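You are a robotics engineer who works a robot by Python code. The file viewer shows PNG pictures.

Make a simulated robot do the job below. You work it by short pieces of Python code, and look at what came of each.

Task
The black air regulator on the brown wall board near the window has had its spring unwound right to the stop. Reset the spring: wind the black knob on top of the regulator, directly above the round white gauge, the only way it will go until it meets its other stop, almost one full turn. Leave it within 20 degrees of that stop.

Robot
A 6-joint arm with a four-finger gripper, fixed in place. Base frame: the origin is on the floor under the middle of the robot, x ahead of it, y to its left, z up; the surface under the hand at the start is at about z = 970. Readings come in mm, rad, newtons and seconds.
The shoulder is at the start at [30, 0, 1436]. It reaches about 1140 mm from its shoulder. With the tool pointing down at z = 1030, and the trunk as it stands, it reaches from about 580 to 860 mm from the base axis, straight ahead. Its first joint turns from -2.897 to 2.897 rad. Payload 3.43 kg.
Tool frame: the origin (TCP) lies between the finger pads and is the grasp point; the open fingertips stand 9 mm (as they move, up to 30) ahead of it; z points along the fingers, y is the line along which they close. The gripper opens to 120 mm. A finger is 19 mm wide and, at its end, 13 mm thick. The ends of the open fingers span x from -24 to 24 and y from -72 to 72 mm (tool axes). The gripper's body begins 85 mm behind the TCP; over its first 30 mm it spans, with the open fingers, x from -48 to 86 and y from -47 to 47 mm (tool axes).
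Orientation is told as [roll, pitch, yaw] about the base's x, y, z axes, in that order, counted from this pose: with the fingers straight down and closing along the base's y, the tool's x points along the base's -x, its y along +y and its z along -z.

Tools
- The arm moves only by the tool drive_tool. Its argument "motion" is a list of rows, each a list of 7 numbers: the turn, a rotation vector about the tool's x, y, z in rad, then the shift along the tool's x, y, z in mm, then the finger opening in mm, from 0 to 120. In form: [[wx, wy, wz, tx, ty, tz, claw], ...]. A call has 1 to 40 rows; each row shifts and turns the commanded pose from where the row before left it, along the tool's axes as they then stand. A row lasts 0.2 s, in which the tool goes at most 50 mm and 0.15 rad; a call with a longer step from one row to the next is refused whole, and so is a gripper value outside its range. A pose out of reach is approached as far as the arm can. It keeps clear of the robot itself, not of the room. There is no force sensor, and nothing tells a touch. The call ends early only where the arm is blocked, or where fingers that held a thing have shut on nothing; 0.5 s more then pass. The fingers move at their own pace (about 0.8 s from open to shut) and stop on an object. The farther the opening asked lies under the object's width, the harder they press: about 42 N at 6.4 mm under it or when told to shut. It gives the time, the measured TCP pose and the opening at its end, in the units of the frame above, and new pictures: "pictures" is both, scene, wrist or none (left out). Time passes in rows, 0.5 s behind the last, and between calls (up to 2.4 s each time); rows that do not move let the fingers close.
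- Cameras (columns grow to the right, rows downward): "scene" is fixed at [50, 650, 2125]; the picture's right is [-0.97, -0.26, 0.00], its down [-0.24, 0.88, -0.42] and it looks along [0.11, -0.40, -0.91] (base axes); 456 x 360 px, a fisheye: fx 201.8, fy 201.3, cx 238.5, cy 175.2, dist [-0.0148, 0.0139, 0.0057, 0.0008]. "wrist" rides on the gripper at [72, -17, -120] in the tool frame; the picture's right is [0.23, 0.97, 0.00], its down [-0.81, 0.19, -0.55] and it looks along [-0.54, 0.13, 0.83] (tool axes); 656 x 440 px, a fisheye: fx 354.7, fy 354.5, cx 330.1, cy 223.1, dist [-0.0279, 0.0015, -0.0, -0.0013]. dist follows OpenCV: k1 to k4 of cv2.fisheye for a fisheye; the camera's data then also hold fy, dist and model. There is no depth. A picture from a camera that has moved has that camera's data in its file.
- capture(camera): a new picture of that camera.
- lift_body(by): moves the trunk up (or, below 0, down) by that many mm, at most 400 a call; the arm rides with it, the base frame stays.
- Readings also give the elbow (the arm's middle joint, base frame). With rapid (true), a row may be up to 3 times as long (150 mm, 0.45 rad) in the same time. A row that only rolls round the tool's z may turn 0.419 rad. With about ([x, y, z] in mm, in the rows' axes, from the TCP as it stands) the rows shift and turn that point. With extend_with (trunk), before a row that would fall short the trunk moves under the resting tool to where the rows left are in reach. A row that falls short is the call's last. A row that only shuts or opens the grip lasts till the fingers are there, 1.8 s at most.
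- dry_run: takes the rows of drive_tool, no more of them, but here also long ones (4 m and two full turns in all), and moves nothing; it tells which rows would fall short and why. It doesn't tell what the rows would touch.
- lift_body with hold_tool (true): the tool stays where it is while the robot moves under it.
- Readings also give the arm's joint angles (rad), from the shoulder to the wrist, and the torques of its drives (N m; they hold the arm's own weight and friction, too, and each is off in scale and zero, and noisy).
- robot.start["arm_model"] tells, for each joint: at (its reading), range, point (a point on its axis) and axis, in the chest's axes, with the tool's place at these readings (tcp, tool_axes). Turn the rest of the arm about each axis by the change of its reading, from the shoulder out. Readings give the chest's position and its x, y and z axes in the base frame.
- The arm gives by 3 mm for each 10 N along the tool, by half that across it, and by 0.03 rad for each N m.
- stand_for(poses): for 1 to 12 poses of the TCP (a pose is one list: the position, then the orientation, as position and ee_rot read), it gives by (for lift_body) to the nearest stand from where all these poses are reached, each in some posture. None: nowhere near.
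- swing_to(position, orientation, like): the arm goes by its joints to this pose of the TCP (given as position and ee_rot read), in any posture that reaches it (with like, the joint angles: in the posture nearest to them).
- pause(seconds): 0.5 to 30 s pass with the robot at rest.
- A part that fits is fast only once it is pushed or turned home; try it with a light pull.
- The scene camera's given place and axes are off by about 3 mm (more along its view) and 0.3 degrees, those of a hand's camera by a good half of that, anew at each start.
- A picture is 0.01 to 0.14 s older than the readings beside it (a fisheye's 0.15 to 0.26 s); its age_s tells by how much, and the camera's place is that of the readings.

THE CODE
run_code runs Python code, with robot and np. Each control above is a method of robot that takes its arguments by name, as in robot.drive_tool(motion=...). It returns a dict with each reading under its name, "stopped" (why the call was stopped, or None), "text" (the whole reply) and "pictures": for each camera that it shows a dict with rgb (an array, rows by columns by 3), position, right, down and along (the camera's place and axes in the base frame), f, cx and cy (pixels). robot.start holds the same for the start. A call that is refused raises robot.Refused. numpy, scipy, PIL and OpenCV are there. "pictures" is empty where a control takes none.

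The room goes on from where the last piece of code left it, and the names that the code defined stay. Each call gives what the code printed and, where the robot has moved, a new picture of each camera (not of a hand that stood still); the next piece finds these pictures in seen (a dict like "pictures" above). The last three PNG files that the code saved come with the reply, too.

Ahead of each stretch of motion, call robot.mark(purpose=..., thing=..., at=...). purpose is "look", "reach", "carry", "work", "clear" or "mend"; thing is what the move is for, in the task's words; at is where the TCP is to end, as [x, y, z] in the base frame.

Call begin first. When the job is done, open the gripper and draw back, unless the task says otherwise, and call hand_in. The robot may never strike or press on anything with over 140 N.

Request:
begin()

```text
The code runs in /workdir/runs/start0.
t: 0.0
position: [373.3, -123.2, 1613.3]
ee_rot: [0.0, 0.003, -0.001]
width: 119.6
joint angles: [0.349, -0.293, 0.0, 1.51, 0.0, 1.571, -0.349]
joint torques: [1.11, -6.89, 0.12, -11.35, 0.06, -0.13, 0.21]
elbow: [-83.8, 43.8, 1832.3]
trunk travel left (down, up): [-423.0, 117.0]
chest position: [2.1, 0.9, 1435.7]
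chest axes: [[1.0, 0.0002, -0.0011], [-0.0002, 1.0, -0.0003], [0.0011, 0.0003, 1.0]]
at 0 s; pictures: scene, wrist
```

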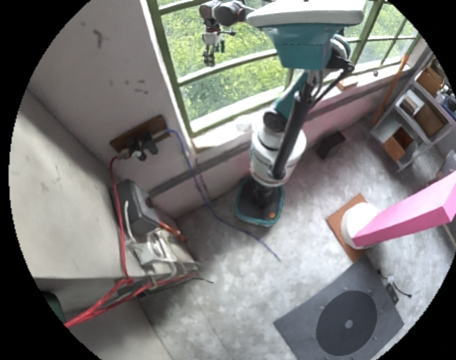

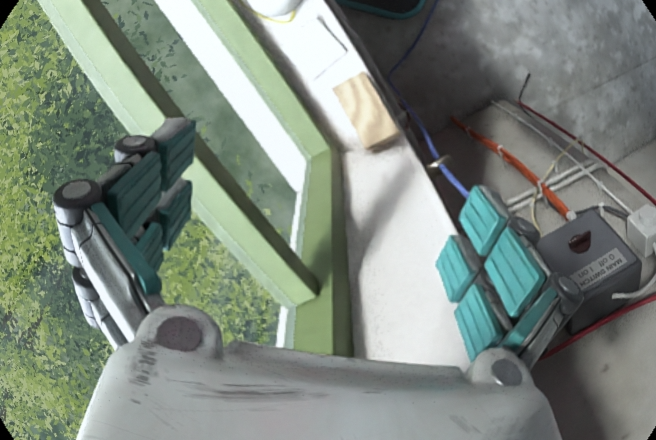

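```python
import cv2, json
from PIL import Image
s=robot.start
print(s.keys())
print(s['arm_model'])
for k,p in s['pictures'].items():
    print(k,{a:b for a,b in p.items() if a!='rgb'})
sc=s['pictures']['scene']
im=Image.fromarray(sc['rgb'])
im.resize((456*3,360*3),Image.LANCZOS).save('scene_big.png')
im.crop((90,90,210,210)).resize((1080,1080),Image.BICUBIC).save('scene_crop.png')
```

```text
dict_keys(['stopped', 'text', 't', 'position', 'ee_rot', 'width', 'joint angles', 'joint torques', 'elbow', 'trunk travel left (down, up)', 'chest position', 'chest axes', 'pictures', 'arm_model'])
{'at': [0.34837, -0.29356, 0.0, 1.51006, 0.0, 1.5708, -0.34854], 'range': [[-2.86234, 2.86234], [-0.90757, 1.46608], [0.0, 0.0], [0.48869, 2.9147], [-2.86234, 2.86234], [-2.00713, 2.00713], [-3.00197, 3.00197]], 'point': [[28.6, -0.4, -174.2], [28.4, -0.5, 0.8], [-5.7, 11.8, 120.2], [-85.2, 40.5, 398.9], [275.0, -90.4, 422.5], [369.0, -124.5, 422.6], [369.1, -124.5, 357.6]], 'axis': [[0.0011, 0.0003, -1.0], [0.0, 0.0, 0.0], [0.0, 0.0, 0.0], [0.0, 0.0, 0.0], [0.9399, -0.3414, 0.0009], [0.3414, 0.9399, 0.0006], [0.0012, 0.0003, -1.0]], 'slides': [False, False, False, False, False, False, False], 'tcp': [369.3, -124.4, 179.6], 'tool_axes': [[-1.0, -0.0001, -0.0012], [-0.0002, 1.0, 0.0003], [0.0012, 0.0003, -1.0]]}
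scene {'position': array([  50.,  650., 2125.]), 'right': array([-0.9655, -0.2603,  0.    ]), 'down': array([-0.2368,  0.8782, -0.4155]), 'along': array([ 0.1082, -0.4012, -0.9096]), 'f': 201.8, 'cx': 238.5, 'cy': 175.2, 'fy': 201.3, 'dist': array([-0.0148,  0.0139,  0.0057,  0.0008]), 'model': 'fisheye', 'age_s': 0.2}
wrist {'position': array([ 301. , -140.6, 1731.8]), 'right': array([-2.301e-01,  9.732e-01,  4.000e-04]), 'down': array([0.8118, 0.1918, 0.5515]), 'along': array([ 0.5367,  0.1272, -0.8341]), 'f': 354.7, 'cx': 330.1, 'cy': 223.1, 'fy': 354.5, 'dist': array([-0.0279,  0.0015, -0.    , -0.0013]), 'model': 'fisheye', 'age_s': 0.233}
at 0 s; pictures: scene_big.png, scene_crop.png
```

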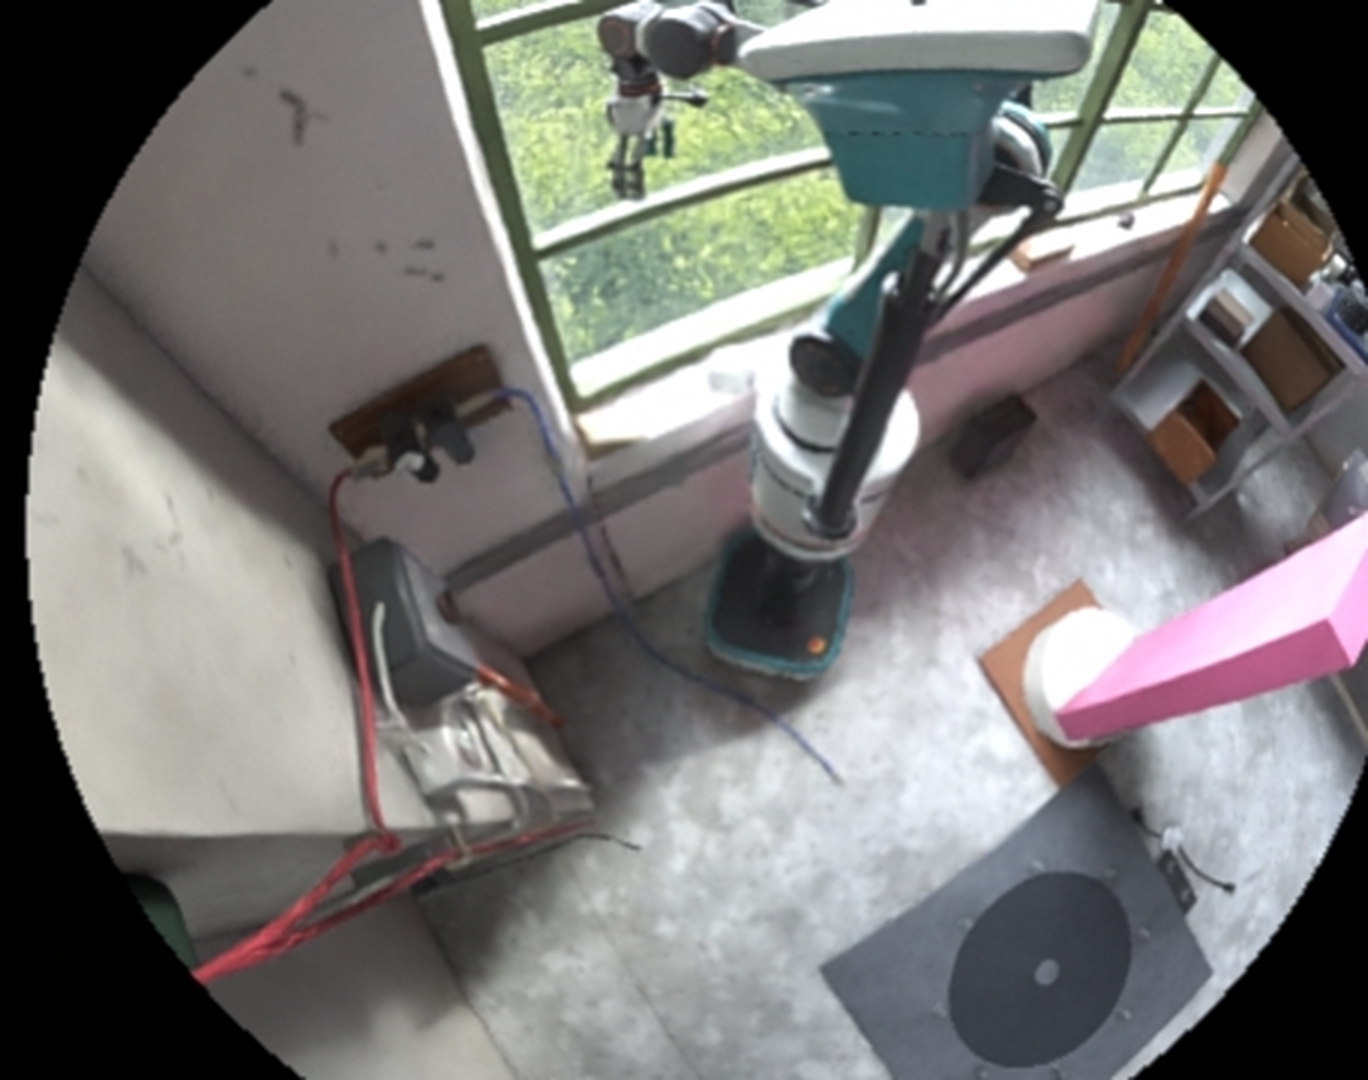

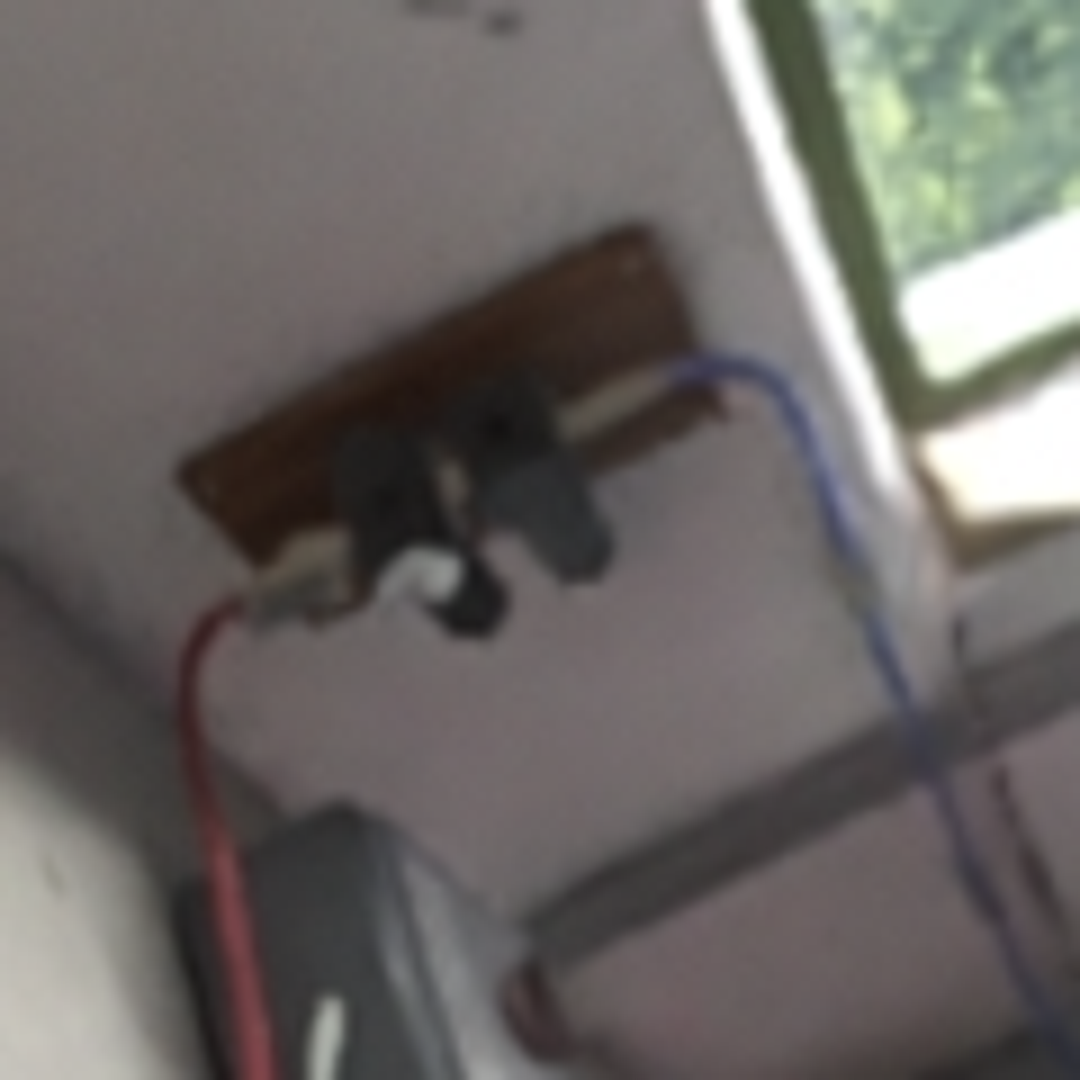

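```python
from scipy.spatial.transform import Rotation as Rot
def KD(p):
    return np.array([[p['f'],0,p['cx']],[0,p['fy'],p['cy']],[0,0,1.]]), np.array(p['dist'],float).reshape(4,1)
def Rc(p):
    M=np.array([p['right'],p['down'],p['along']],float).T
    u,_,vt=np.linalg.svd(M); return u@vt
def ray(p,u,v):
    x=(u-p['cx'])/p['f']; y=(v-p['cy'])/p['fy']; rd=np.hypot(x,y); k=p['dist']; th=rd
    for _ in range(30):
        f=th*(1+k[0]*th**2+k[1]*th**4+k[2]*th**6+k[3]*th**8)-rd
        df=1+3*k[0]*th**2+5*k[1]*th**4+7*k[2]*th**6+9*k[3]*th**8
        th-=f/df
    d=np.array([np.sin(th)*x/max(rd,1e-9),np.sin(th)*y/max(rd,1e-9),np.cos(th)])
    return Rc(p)@d
def proj(p,X):
    X=np.atleast_2d(np.array(X,float)); c=(X-p['position'])@Rc(p)
    r=np.hypot(c[:,0],c[:,1]); th=np.arctan2(r,c[:,2]); k=p['dist']
    rd=th*(1+k[0]*th**2+k[1]*th**4+k[2]*th**6+k[3]*th**8)
    r=np.maximum(r,1e-9)
    return np.c_[p['cx']+p['f']*rd*c[:,0]/r,p['cy']+p['fy']*rd*c[:,1]/r]
def tri(obs):
    A=np.zeros((3,3));b=np.zeros(3)
    for p,(u,v) in obs:
        d=ray(p,u,v);M=np.eye(3)-np.outer(d,d);A+=M;b+=M@p['position']
    X=np.linalg.solve(A,b)
    return X.round(1),[ (proj(p,X)[0]-uv).round(1) for p,uv in obs]
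def onz(p,u,v,z):
    d=ray(p,u,v); return p['position']+d*(z-p['position'][2])/d[2]
w0=s['pictures']['wrist']
print('switch',tri([(sc,(149.5,202)),(w0,(580,241))]))
print('clamp',tri([(sc,(185,154.5)),(w0,(440,161))]))
print('frame corner',tri([(sc,(191,136)),(w0,(333,150))]))
print('frame bar',tri([(sc,(179,85)),(w0,(318,292))]))
print('orange end',tri([(sc,(186,240)),(w0,(453,120))]))
for uv in [(176,219),(205,204),(232,190),(330,136),(370,114)]:
    print('floor',onz(sc,*uv,0))
for z in (1100,1200,1250,1300,1350,1400):
    print(z,onz(sc,132,141,z),onz(sc,110,142,z),onz(sc,161,115,z))
def view(p,target,fov=30,N=900,up=(0,0,1),gain=1.0):
    a=np.array(target,float)-p['position'];a/=np.linalg.norm(a)
    r=np.cross(a,up);r/=np.linalg.norm(r);d=np.cross(a,r)
    f=N/2/np.tan(np.radians(fov/2))
    uu,vv=np.meshgrid(np.arange(N),np.arange(N))
    D=a+((uu.ravel()-N/2)/f)[:,None]*r+((vv.ravel()-N/2)/f)[:,None]*d
    uv=proj(p,p['position']+D*500).astype(np.float32)
    out=cv2.remap(p['rgb'],uv[:,0].reshape(N,N),uv[:,1].reshape(N,N),cv2.INTER_CUBIC)
    return (255*(out/255.)**(1/gain)).astype(np.uint8)
Image.fromarray(view(sc,onz(sc,135,147,1250),25,gain=1.8)).save('v.png')
Image.fromarray(w0['rgb']).resize((1312,880),Image.LANCZOS).save('w.png')
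```

```text
switch (array([ 556.1,  507. , 1205.9]), [array([0.1, 0. ]), array([-0. ,  0.1])])
clamp (array([ 521.4,  142.4, 1086. ]), [array([0.7, 0.2]), array([-0.2,  2.1])])
frame corner (array([591.8, -64.9, 977.5]), [array([0.1, 0. ]), array([-0. ,  0.4])])
frame bar (array([ 582.7,  -87.6, 1439. ]), [array([-0.3, -0.2]), array([ 0.5, -1.6])])
orange end (array([635.3, 592.7,  21.9]), [array([0.3, 0. ]), array([-0. ,  0.6])])
floor [829.88604114 406.50324401   0.        ]
floor [568.6015358  147.36506187   0.        ]
floor [325.5126212  -91.48931266   0.        ]
floor [ -778.38541094 -1206.22527827     0.        ]
floor [-1563.06415544 -1981.69223855     0.        ]
1100 [ 944.30688249  138.4623861  1100.        ] [1137.9343603   184.33004384 1100.        ] [ 831.05739968 -116.1785481  1100.        ]
1200 [ 857.05743054  188.36849477 1200.        ] [1031.79442271  229.76125907 1200.        ] [ 754.85667776  -41.42942145 1200.        ]
1250 [ 813.43270456  213.32154911 1250.        ] [ 978.72445392  252.47686669 1250.        ] [ 716.7563168    -4.05485813 1250.        ]
1300 [ 769.80797859  238.27460345 1300.        ] [ 925.65448512  275.19247431 1300.        ] [ 678.65595584   33.31970519 1300.        ]
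1350 [ 726.18325261  263.22765778 1350.        ] [ 872.58451633  297.90808192 1350.        ] [ 640.55559488   70.69426851 1350.        ]
1400 [ 682.55852664  288.18071212 1400.        ] [ 819.51454753  320.62368954 1400.        ] [ 602.45523392  108.06883183 1400.        ]
at 0 s; pictures: v.png, w.png
```

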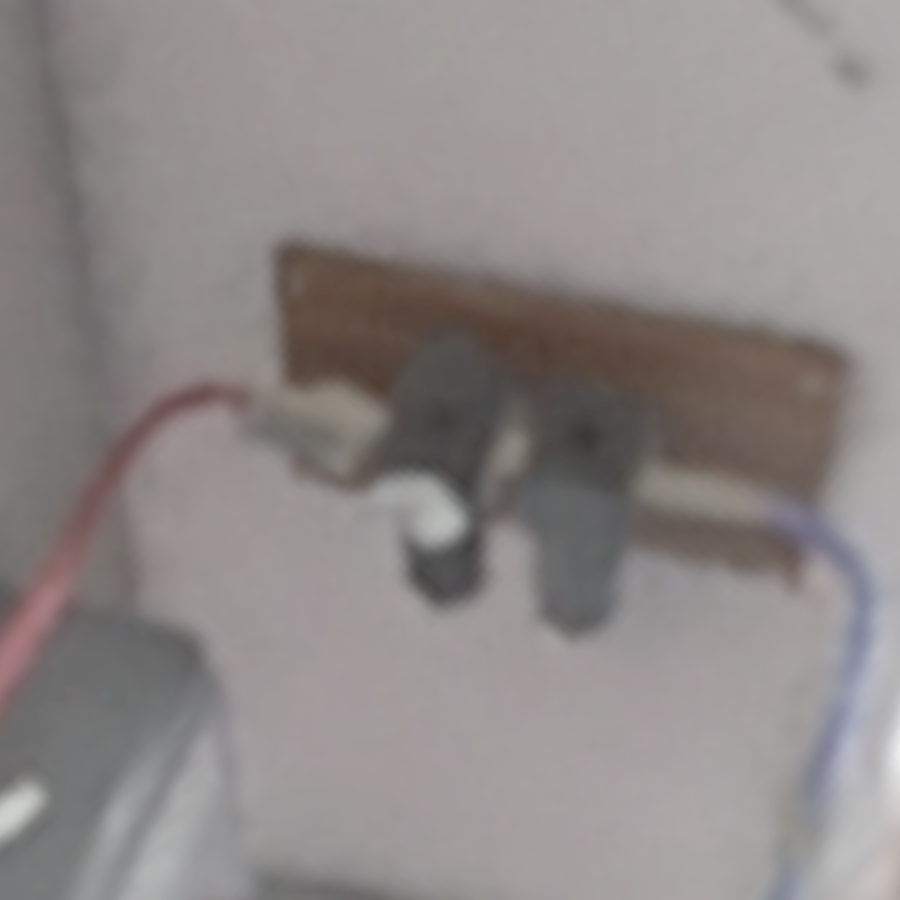

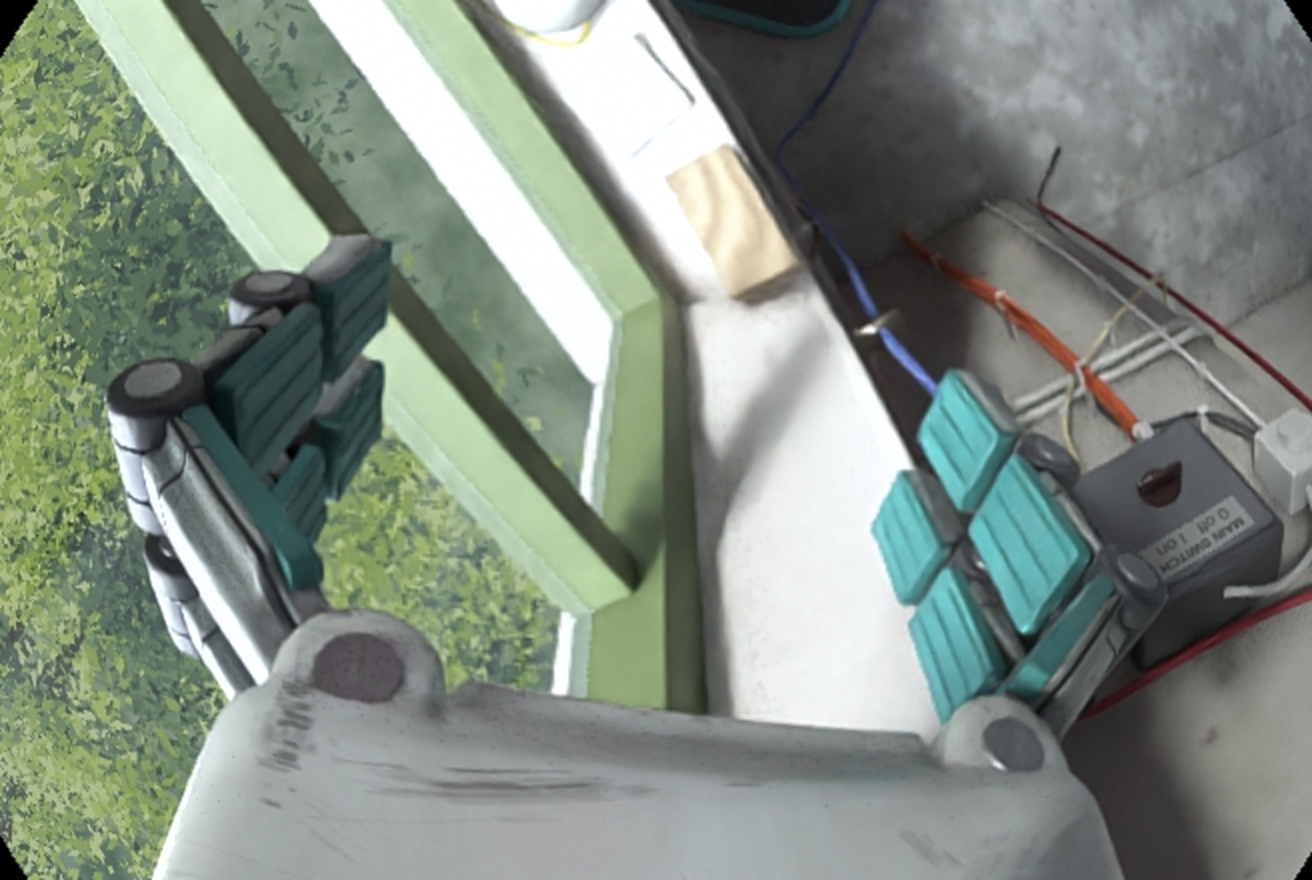

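```python
def avg(cam,n=8):
    ps=[robot.capture(camera=cam)['pictures'][cam] for _ in range(n)]
    p=dict(ps[-1]); p['rgb']=np.mean([q['rgb'].astype(float) for q in ps],0).round().astype(np.uint8); return p
sca=avg('scene',6)
a=onz(sc,176,219,0);b=onz(sc,232,190,0)
U=(a-b);U/=np.linalg.norm(U);N_=np.array([-U[1],U[0],0]);Z=np.array([0,0,1.])
print(U,N_,a@N_,b@N_, np.degrees(np.arctan2(U[1],U[0])))
def un(X): X=np.array(X,float);return np.array([X@U,X@N_,X[2]]).round(1)
def W(u,n,z): return u*U+n*N_+z*Z
def onpl(p,u,v,nrm,c):
    d=ray(p,u,v); return p['position']+d*(c-p['position']@nrm)/(d@nrm)
for uv in [(141,0),(160,65),(178,120),(190,150)]:
    print('reveal edge',un(onpl(sc,*uv,N_,-295)))
for uv in [(405,138),(430,195),(455,235),(472,360)]:
    print('reveal edge w',un(onpl(w0,*uv,N_,-295)))
for uv in [(110,142),(161.5,115),(170,136)]:
    print('board',un(onpl(sc,*uv,N_,-280)))
for n in (-260,-245,-230): print('knob',un(onpl(sc,131.5,140.5,N_,n)),'gauge',un(onpl(sc,136,153,N_,n+40)))
for uv in [(30,90),(70,130),(108,165)]:
    print('corner',un(onpl(sc,*uv,N_,-295)))
for uv in [(35,278),(80,278),(128,278),(197,268)]:
    print('pillar edge',un(onpl(sc,*uv,U,875)))
print(un(s['position']))
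Image.fromarray(view(sca,[373,-123,1750],30,gain=1.3)).save('hand.png')
Image.fromarray(view(sca,W(680,-245,1400),16,gain=2.0)).save('v.png')
```

```text
[0.71159366 0.70259124 0.        ] [-0.70259124  0.71159366  0.        ] -293.80553274024874 -293.80553274024874 44.635271343052246
reveal edge [ 427.8 -295.  1980.9]
reveal edge [ 430.5 -295.  1707. ]
reveal edge [ 435.7 -295.  1364. ]
reveal edge [ 433.  -295.  1067.3]
reveal edge w [ 863.6 -295.   -51.2]
reveal edge w [-3305.8  -295.   7063.4]
reveal edge w [ 965.6 -295.   725.5]
reveal edge w [ -71.8 -295.  1841. ]
board [ 780.8 -280.  1463.3]
board [ 501.4 -280.  1460.8]
board [ 507.2 -280.  1293.6]
knob [ 684.6 -260.  1419.7] gauge [ 693.8 -220.  1368. ]
knob [ 680.4 -245.  1435.1] gauge [ 689.1 -205.  1385.6]
knob [ 676.2 -230.  1450.5] gauge [ 684.4 -190.  1403.1]
corner [ 900.3 -295.  1890.9]
corner [ 893.1 -295.  1638.1]
corner [ 888.  -295.  1308.5]
pillar edge [ 875.   313.8 1847.7]
pillar edge [ 875.   311.6 1707.3]
pillar edge [ 875.   317.1 1458.6]
pillar edge [875.  301.  164.8]
[ 179.1 -349.9 1613.3]
at 0 s; pictures: hand.png, v.png
```

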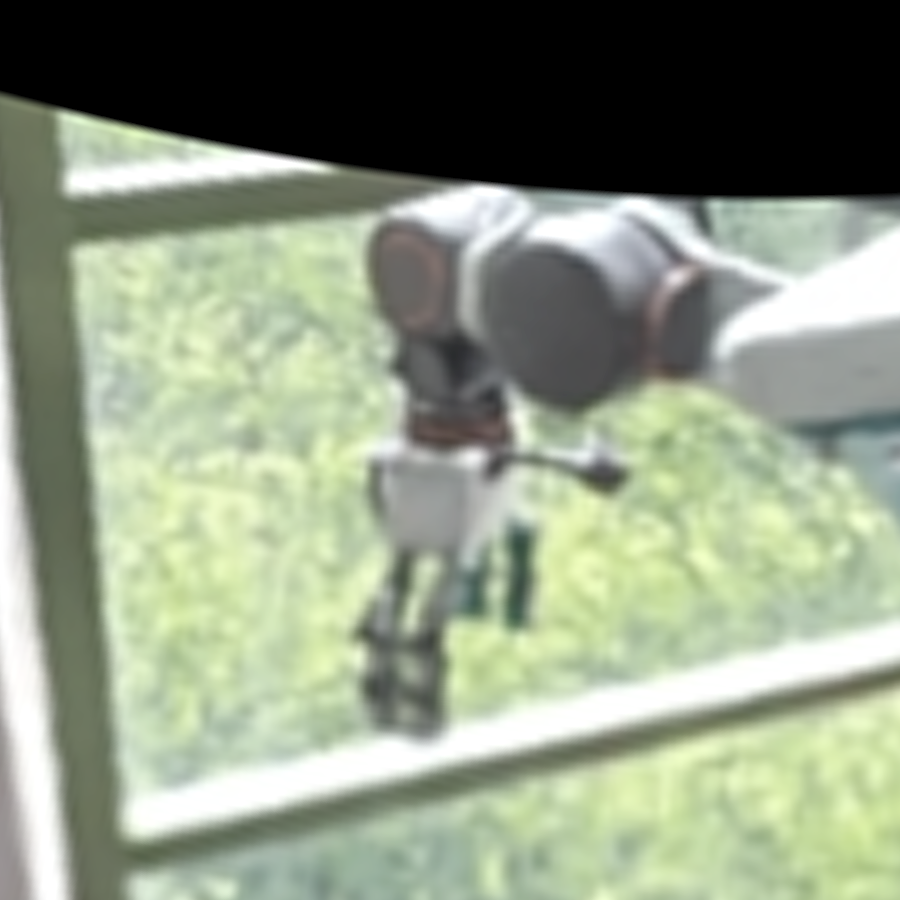

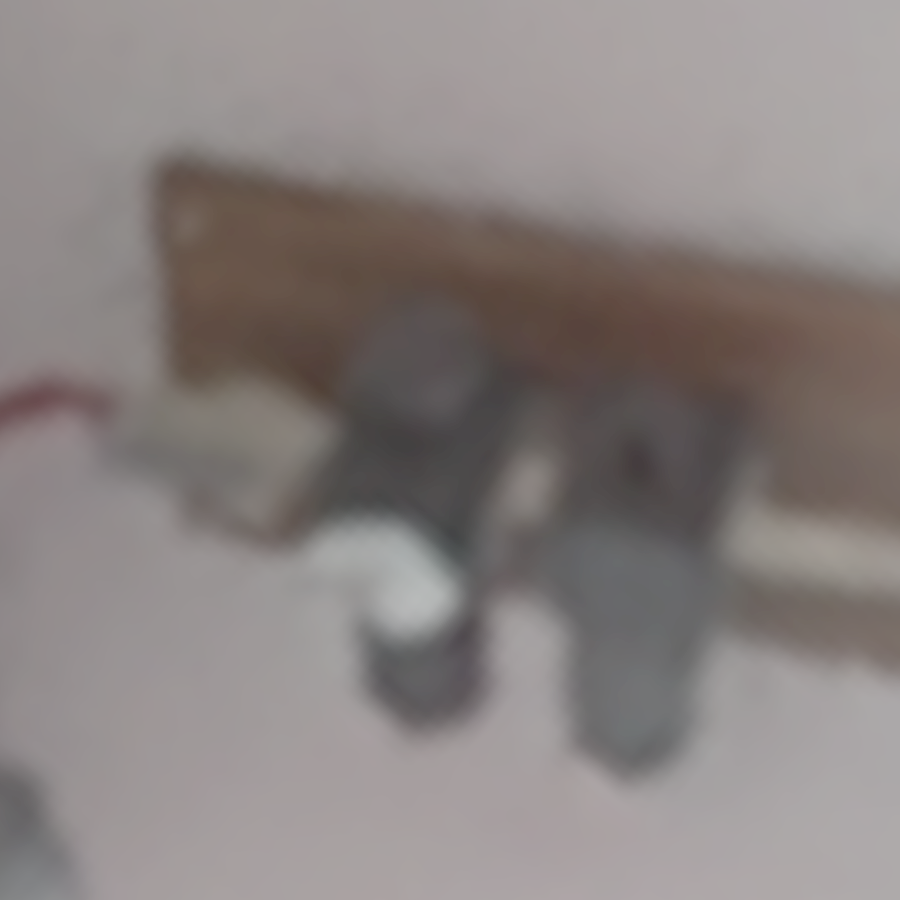

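```python
R0=np.diag([-1.,1,-1])
def Rof(e): return Rot.from_euler('xyz',e).as_matrix()@R0
def eof(R): return Rot.from_matrix(R@R0.T).as_euler('xyz')
def pose(r): return np.array(r['position'],float),Rof(r['ee_rot'])
def rows_from(P,R,path):
    rows=[]
    for p,r,g in path:
        rows.append([*Rot.from_matrix(R.T@r).as_rotvec(),*(R.T@(p-P)),float(g)]);P,R=p,r
    return [[float(x) for x in r] for r in rows]
def Rz(a): return Rot.from_rotvec([0,0,a]).as_matrix()
def bez(pts,t):
    pts=[np.array(p,float) for p in pts]
    while len(pts)>1: pts=[(1-t)*a+t*b for a,b in zip(pts,pts[1:])]
    return pts[0]
def ease(t): return 0.5*t+0.5*(3*t*t-2*t**3)
def show(r):
    print({k:r[k] for k in ('stopped','t','position','ee_rot','width','joint angles','joint torques','elbow','chest position')}); print('un',un(r['position']))
yaw0=np.arctan2(U[1],U[0])-np.pi/2
P,R=pose(s)
ctrl=[P,W(230,-150,1613),W(400,-120,1600),W(610,-165,1560)]
n=16
path=[(bez(ctrl,ease(i/n)),Rz(yaw0*ease(i/n))@R0,120-50*min(1,i/6)) for i in range(1,n+1)]
for p,_,_ in path: print(un(p), np.hypot(*(un(p)[:2]-[430,-295])).round())
rows=rows_from(P,R,path)
print(max(np.linalg.norm(r[3:6]) for r in rows))
print(robot.dry_run(motion=rows)['text'])
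```

```text
[ 185.2 -328.5 1613.2] 247.0
[ 194.4 -303.1 1612.9] 236.0
[ 207.2 -275.8 1612.4] 224.0
[ 224.2 -248.3 1611.4] 211.0
[ 245.5 -222.5 1609.9] 198.0
[ 271.3 -199.6 1607.8] 185.0
[ 301.3 -180.4 1605.1] 172.0
[ 334.9 -165.6 1601.5] 161.0
[ 371.4 -155.2 1597.3] 152.0
[ 409.8 -149.1 1592.4] 147.0
[ 449.  -146.8 1587. ] 149.0
[ 487.6 -147.7 1581.2] 158.0
[ 524.4 -150.8 1575.2] 172.0
[ 558.  -155.3 1569.5] 189.0
[ 586.9 -160.3 1564.3] 207.0
[ 610. -165. 1560.] 222.0
39.61865410065351
every row is in reach
at 0 s; pictures: scene, wrist
```

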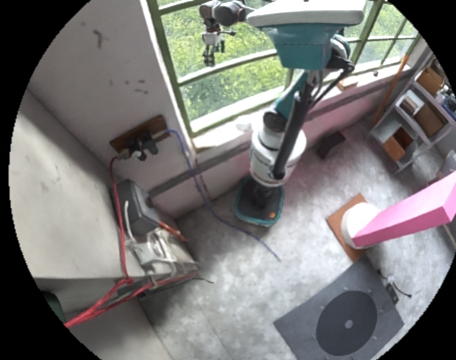

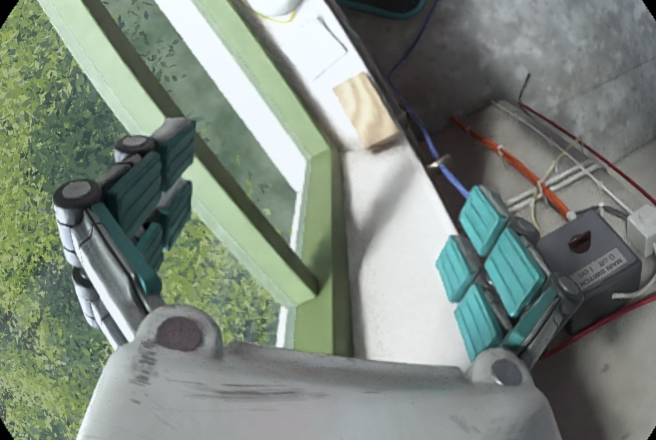

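```python
ctrl=[P,W(230,-150,1613),W(400,-120,1600),W(615,-170,1555)]
path=[(bez(ctrl,ease(i/n)),Rz(yaw0*ease(i/n))@R0,120-20*min(1,i/5)) for i in range(1,n+1)]
robot.mark(purpose='reach',thing='black knob on top of the regulator',at=path[-1][0].round().tolist())
r1=robot.drive_tool(motion=rows_from(P,R,path)); show(r1)
cmd=(path[-1][0],path[-1][1])
w1=avg('wrist',6); s1=avg('scene',4)
Image.fromarray(w1['rgb']).resize((1312,880),Image.LANCZOS).save('w.png')
Image.fromarray(view(w1,W(680,-245,1420),35,gain=1.6)).save('v.png')
Image.fromarray(view(s1,W(640,-200,1620),55,gain=1.3)).save('hand.png')
```

```text
{'stopped': None, 't': 4.5, 'position': [555.8, 310.7, 1557.1], 'ee_rot': [-0.003, -0.002, -0.791], 'width': 99.7, 'joint angles': [-0.534, 0.3, 0.0, 1.653, -0.002, 1.571, 1.325], 'joint torques': [0.79, -21.23, -0.12, -11.89, 0.08, -0.24, 0.23], 'elbow': [135.9, 61.9, 1830.6], 'chest position': [2.9, 0.9, 1436.6]}
un [ 613.8 -169.4 1557.1]
at 4 s; pictures: scene, wrist, w.png, v.png, hand.png
```

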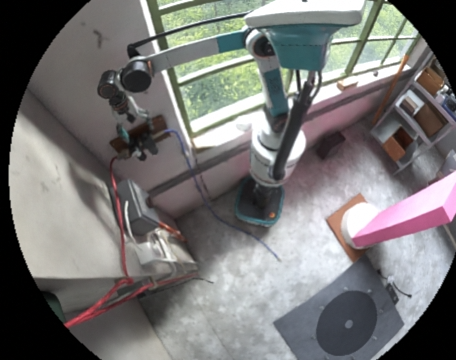

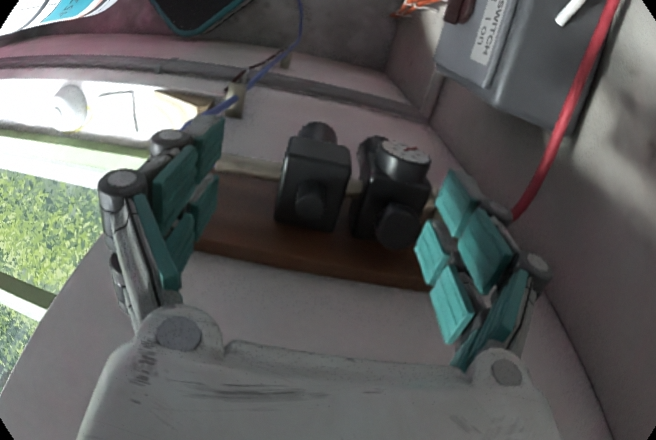

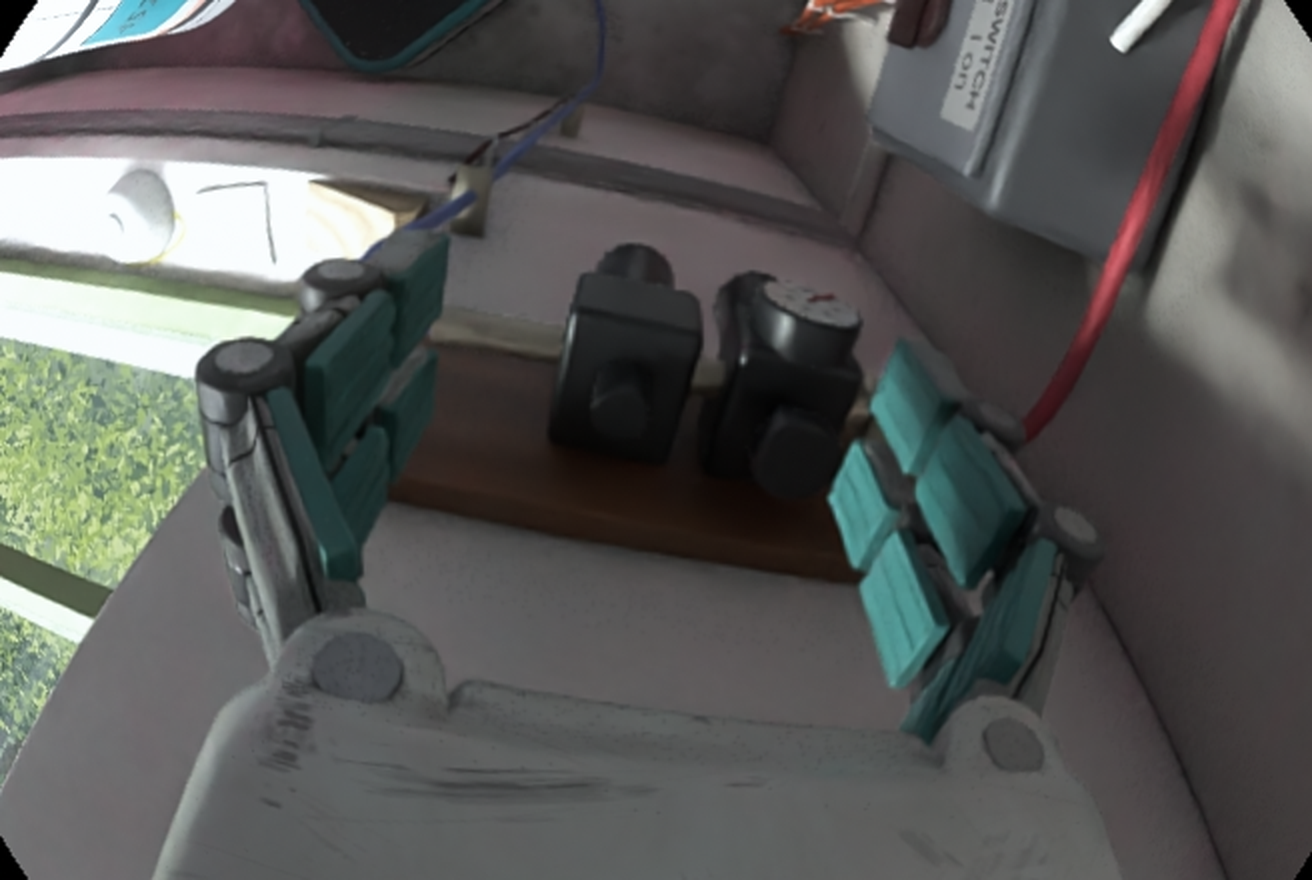

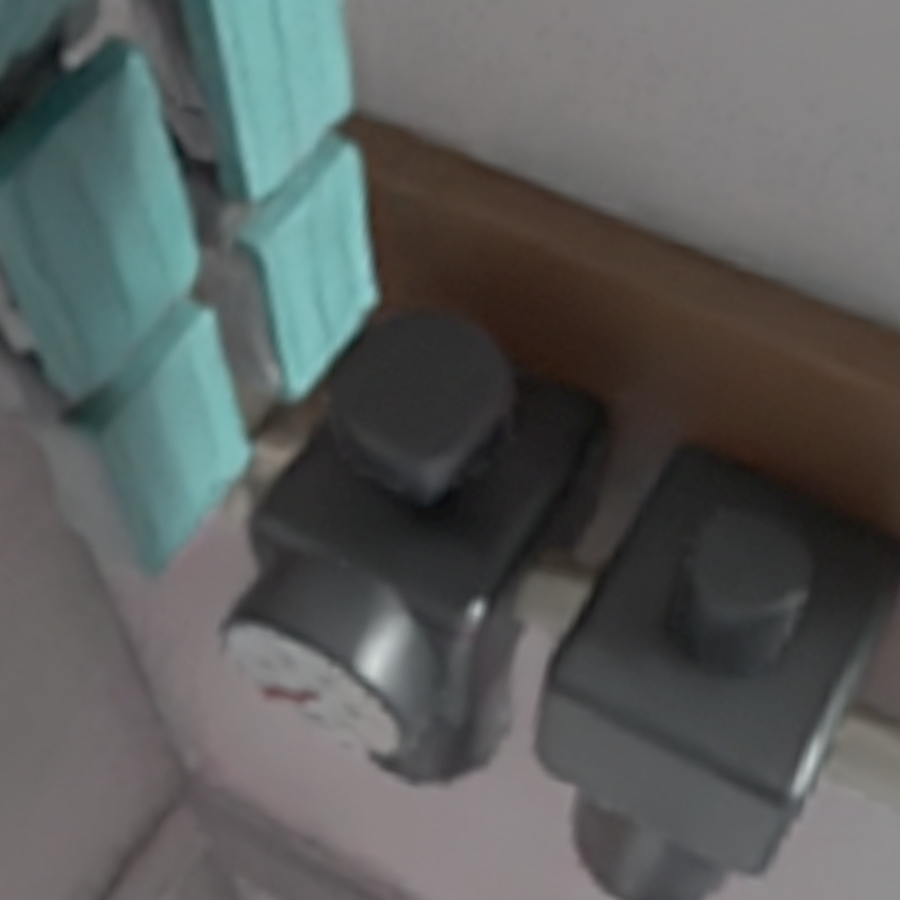

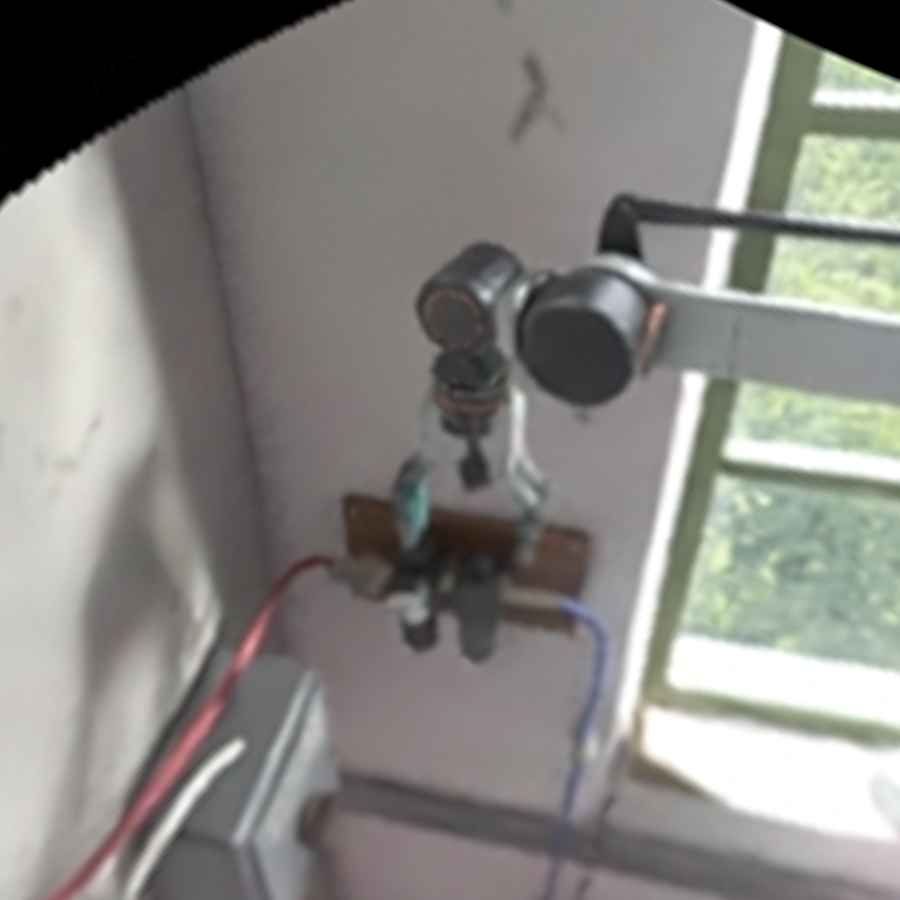

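```python
def v2px(p,target,fov,x,y,N=900,up=(0,0,1)):
    a=np.array(target,float)-p['position'];a/=np.linalg.norm(a)
    r=np.cross(a,up);r/=np.linalg.norm(r);d=np.cross(a,r);f=N/2/np.tan(np.radians(fov/2))
    return tuple(proj(p,p['position']+500*(a+(x-N/2)/f*r+(y-N/2)/f*d))[0])
A=lambda x,y:(sca,v2px(sca,W(680,-245,1400),16,x,y))
B=lambda x,y:(w1,v2px(w1,W(680,-245,1420),35,x,y))
for nm,o in dict(knob=[A(425,355),B(422,388)],small=[A(645,405),B(750,560)],gauge=[A(385,590),B(312,688)]).items():
    X,e=tri(o);print(nm,un(X),e)
print(un(w1['position']))
for n in (-295,-300,-305):
  print([un(onpl(w1,*B(*xy)[1],N_,n)) for xy in [(360,115),(640,222),(895,322)]])
def ortho(p,c,z,half=60,N=900,gain=1.0,scale=1.0):
    # top view: image right = -u, image up = -n (toward the wall)
    g=(np.arange(N)-N/2)*2*half/N
    uu,nn=np.meshgrid(c[0]-g,c[1]+g)
    X=uu.ravel()[:,None]*U+nn.ravel()[:,None]*N_+z*Z
    uv=proj(p,X).astype(np.float32)
    out=cv2.remap(p['rgb'].astype(np.float32),uv[:,0].reshape(N,N),uv[:,1].reshape(N,N),cv2.INTER_CUBIC)
    return (255*np.clip(scale*out/255.,0,1)**(1/gain)).astype(np.uint8)
X,_=tri([A(425,355),B(422,388)]);k=un(X)
Image.fromarray(ortho(w1,k,k[2],75,scale=4)).save('v.png')
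```

```text
knob [ 687.1 -244.7 1439.3] [array([0.2, 0. ]), array([0.9, 0.7])]
small [ 613.8 -232.8 1450.3] [array([ 0.4, -0.4]), array([ 3.6, -0.4])]
gauge [ 686.7 -195.6 1385.3] [array([ 0., -0.]), array([0.2, 0.1])]
[ 595.2  -97.5 1674.9]
[array([ 732. , -295. , 1451.1]), array([ 663. , -295. , 1453.5]), array([ 607.5, -295. , 1454.7])]
[array([ 735.4, -300. , 1445.5]), array([ 664.7, -300. , 1447.9]), array([ 607.8, -300. , 1449.1])]
[array([ 738.9, -305. , 1439.8]), array([ 666.4, -305. , 1442.3]), array([ 608.1, -305. , 1443.6])]
at 4 s; pictures: v.png
```

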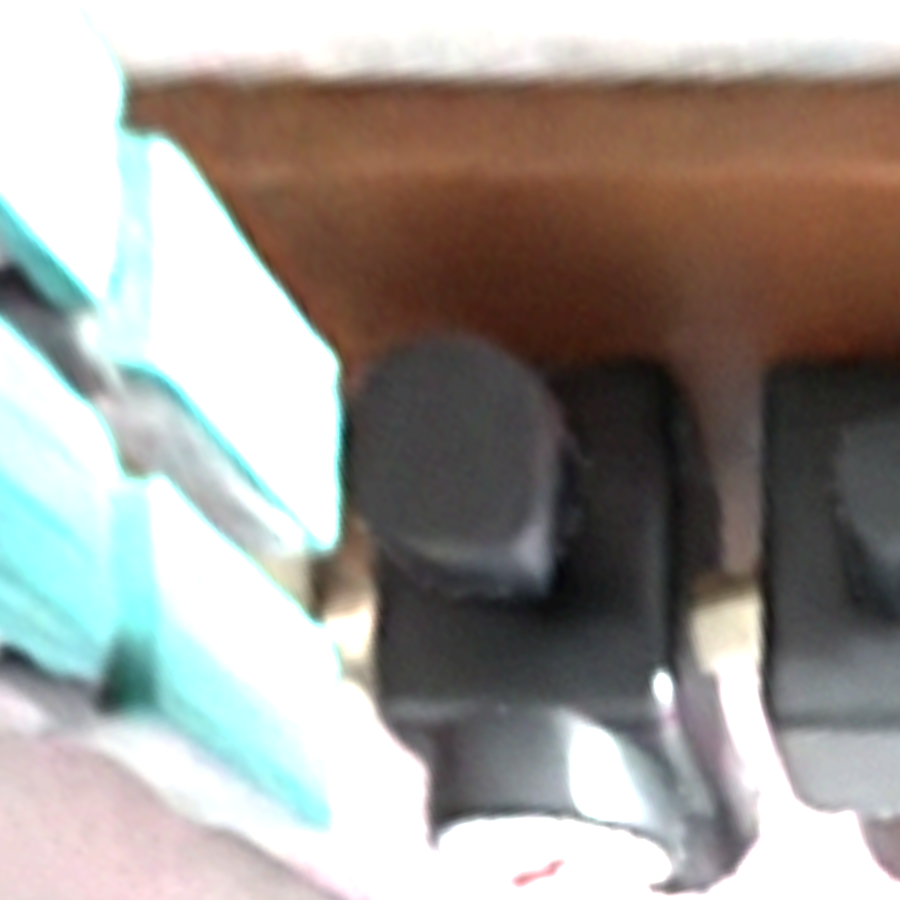

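```python
def vproj(p,target,fov,X,N=900,up=(0,0,1)):
    a=np.array(target,float)-p['position'];a/=np.linalg.norm(a)
    r=np.cross(a,up);r/=np.linalg.norm(r);d=np.cross(a,r);f=N/2/np.tan(np.radians(fov/2))
    D=np.atleast_2d(X)-p['position'];return np.c_[N/2+f*(D@r)/(D@a),N/2+f*(D@d)/(D@a)]
def armview(p,r,name,fov=30):
    P,R=pose(r);Wc=P-243*R[:,2];q1=-r['joint angles'][0]
    lat=np.array([-np.sin(q1),np.cos(q1),0]);rad=np.array([np.cos(q1),np.sin(q1),0])
    tg=Wc-50*Z-30*rad
    im=view(p,tg,fov,gain=1.3).copy()
    for base,col in ((Wc,(255,0,0)),(Wc-100*rad,(0,0,255))):
      for t in range(-80,81,20):
        x,y=vproj(p,tg,fov,base+t*lat)[0];cv2.circle(im,(int(x),int(y)),3 if t else 6,col,-1)
    for t in range(0,244,20):
        x,y=vproj(p,tg,fov,P-t*R[:,2])[0];cv2.circle(im,(int(x),int(y)),2,(0,255,0),-1)
    Image.fromarray(im).save(name)
armview(s1,r1,'a1.png');armview(sca,s,'a0.png')
```

```text
at 4 s; pictures: a1.png, a0.png
```

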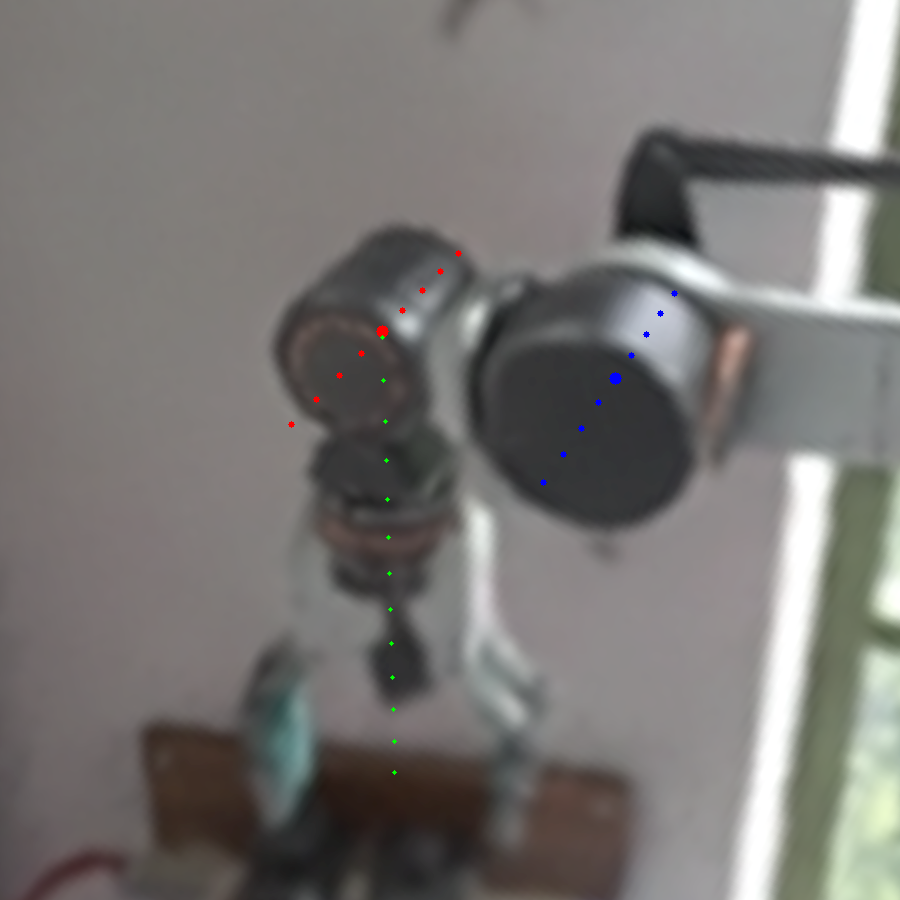

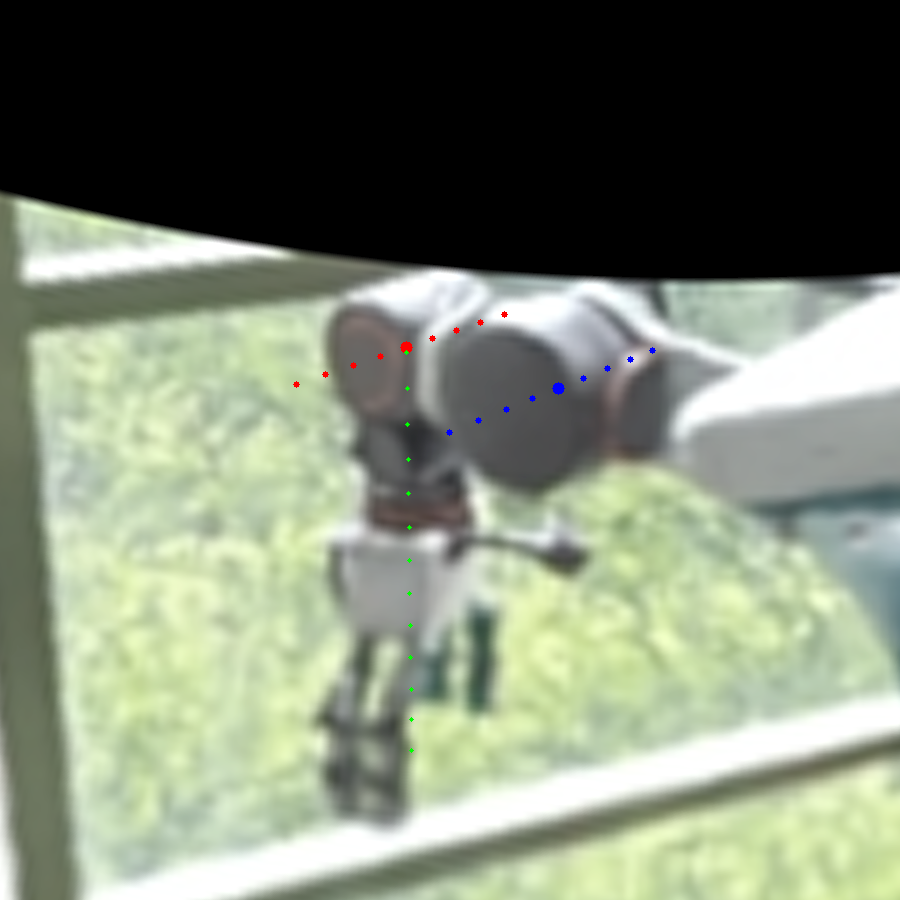

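```python
from scipy.spatial.transform import Slerp
def Rt(phi,al):
    # phi: turn about the vertical from 'camera side to the room'; al: lean of the wrist toward the camera side (deg)
    return Rz(yaw0+np.radians(phi))@R0@Rot.from_rotvec([0,-np.radians(al),0]).as_matrix()
print(un(100*Rt(0,12)[:,2]),un(100*Rt(0,12)[:,0]))
def line(a,b,g0,g1,n,e=ease):
    sl=Slerp([0,1],Rot.from_matrix([a[1],b[1]]))
    return [(a[0]+(b[0]-a[0])*e(i/n),sl(min(1,e(i/n))).as_matrix(),g0+(g1-g0)*i/n) for i in range(1,n+1)]
tgt=(W(682,-208,1500),Rt(0,12))
path=line(cmd,tgt,100,62,6)
rows=rows_from(*cmd,path)
print(robot.dry_run(motion=rows)['text'])
robot.mark(purpose='reach',thing='black knob on top of the regulator',at=tgt[0].round().tolist())
r2=robot.drive_tool(motion=rows); show(r2); cmd=tgt; print(eof(tgt[1]))
w2=avg('wrist',10); s2=avg('scene',4)
Image.fromarray(w2['rgb']).resize((1312,880),Image.LANCZOS).save('w.png')
Image.fromarray(view(w2,W(680,-245,1420),45,gain=1.8)).save('v.png')
Image.fromarray(ortho(w2,k,k[2],75,scale=3)).save('o.png')
```

```text
[  0.  -20.8 -97.8] [ -0.   97.8 -20.8]
every row is in reach
{'stopped': None, 't': 6.2, 'position': [629.5, 331.3, 1500.4], 'ee_rot': [0.0, -0.207, -0.79], 'width': 62.2, 'joint angles': [-0.576, 0.469, 0.0, 1.74, -0.202, 1.524, 1.372], 'joint torques': [0.56, -25.1, -0.37, -11.84, -0.62, -0.42, 0.21], 'elbow': [187.5, 103.4, 1806.4], 'chest position': [3.4, 1.2, 1436.6]}
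un [ 680.7 -206.5 1500.4]
[-5.55111512e-17 -2.09439510e-01 -7.91763879e-01]
at 6 s; pictures: scene, wrist, w.png, v.png, o.png
```

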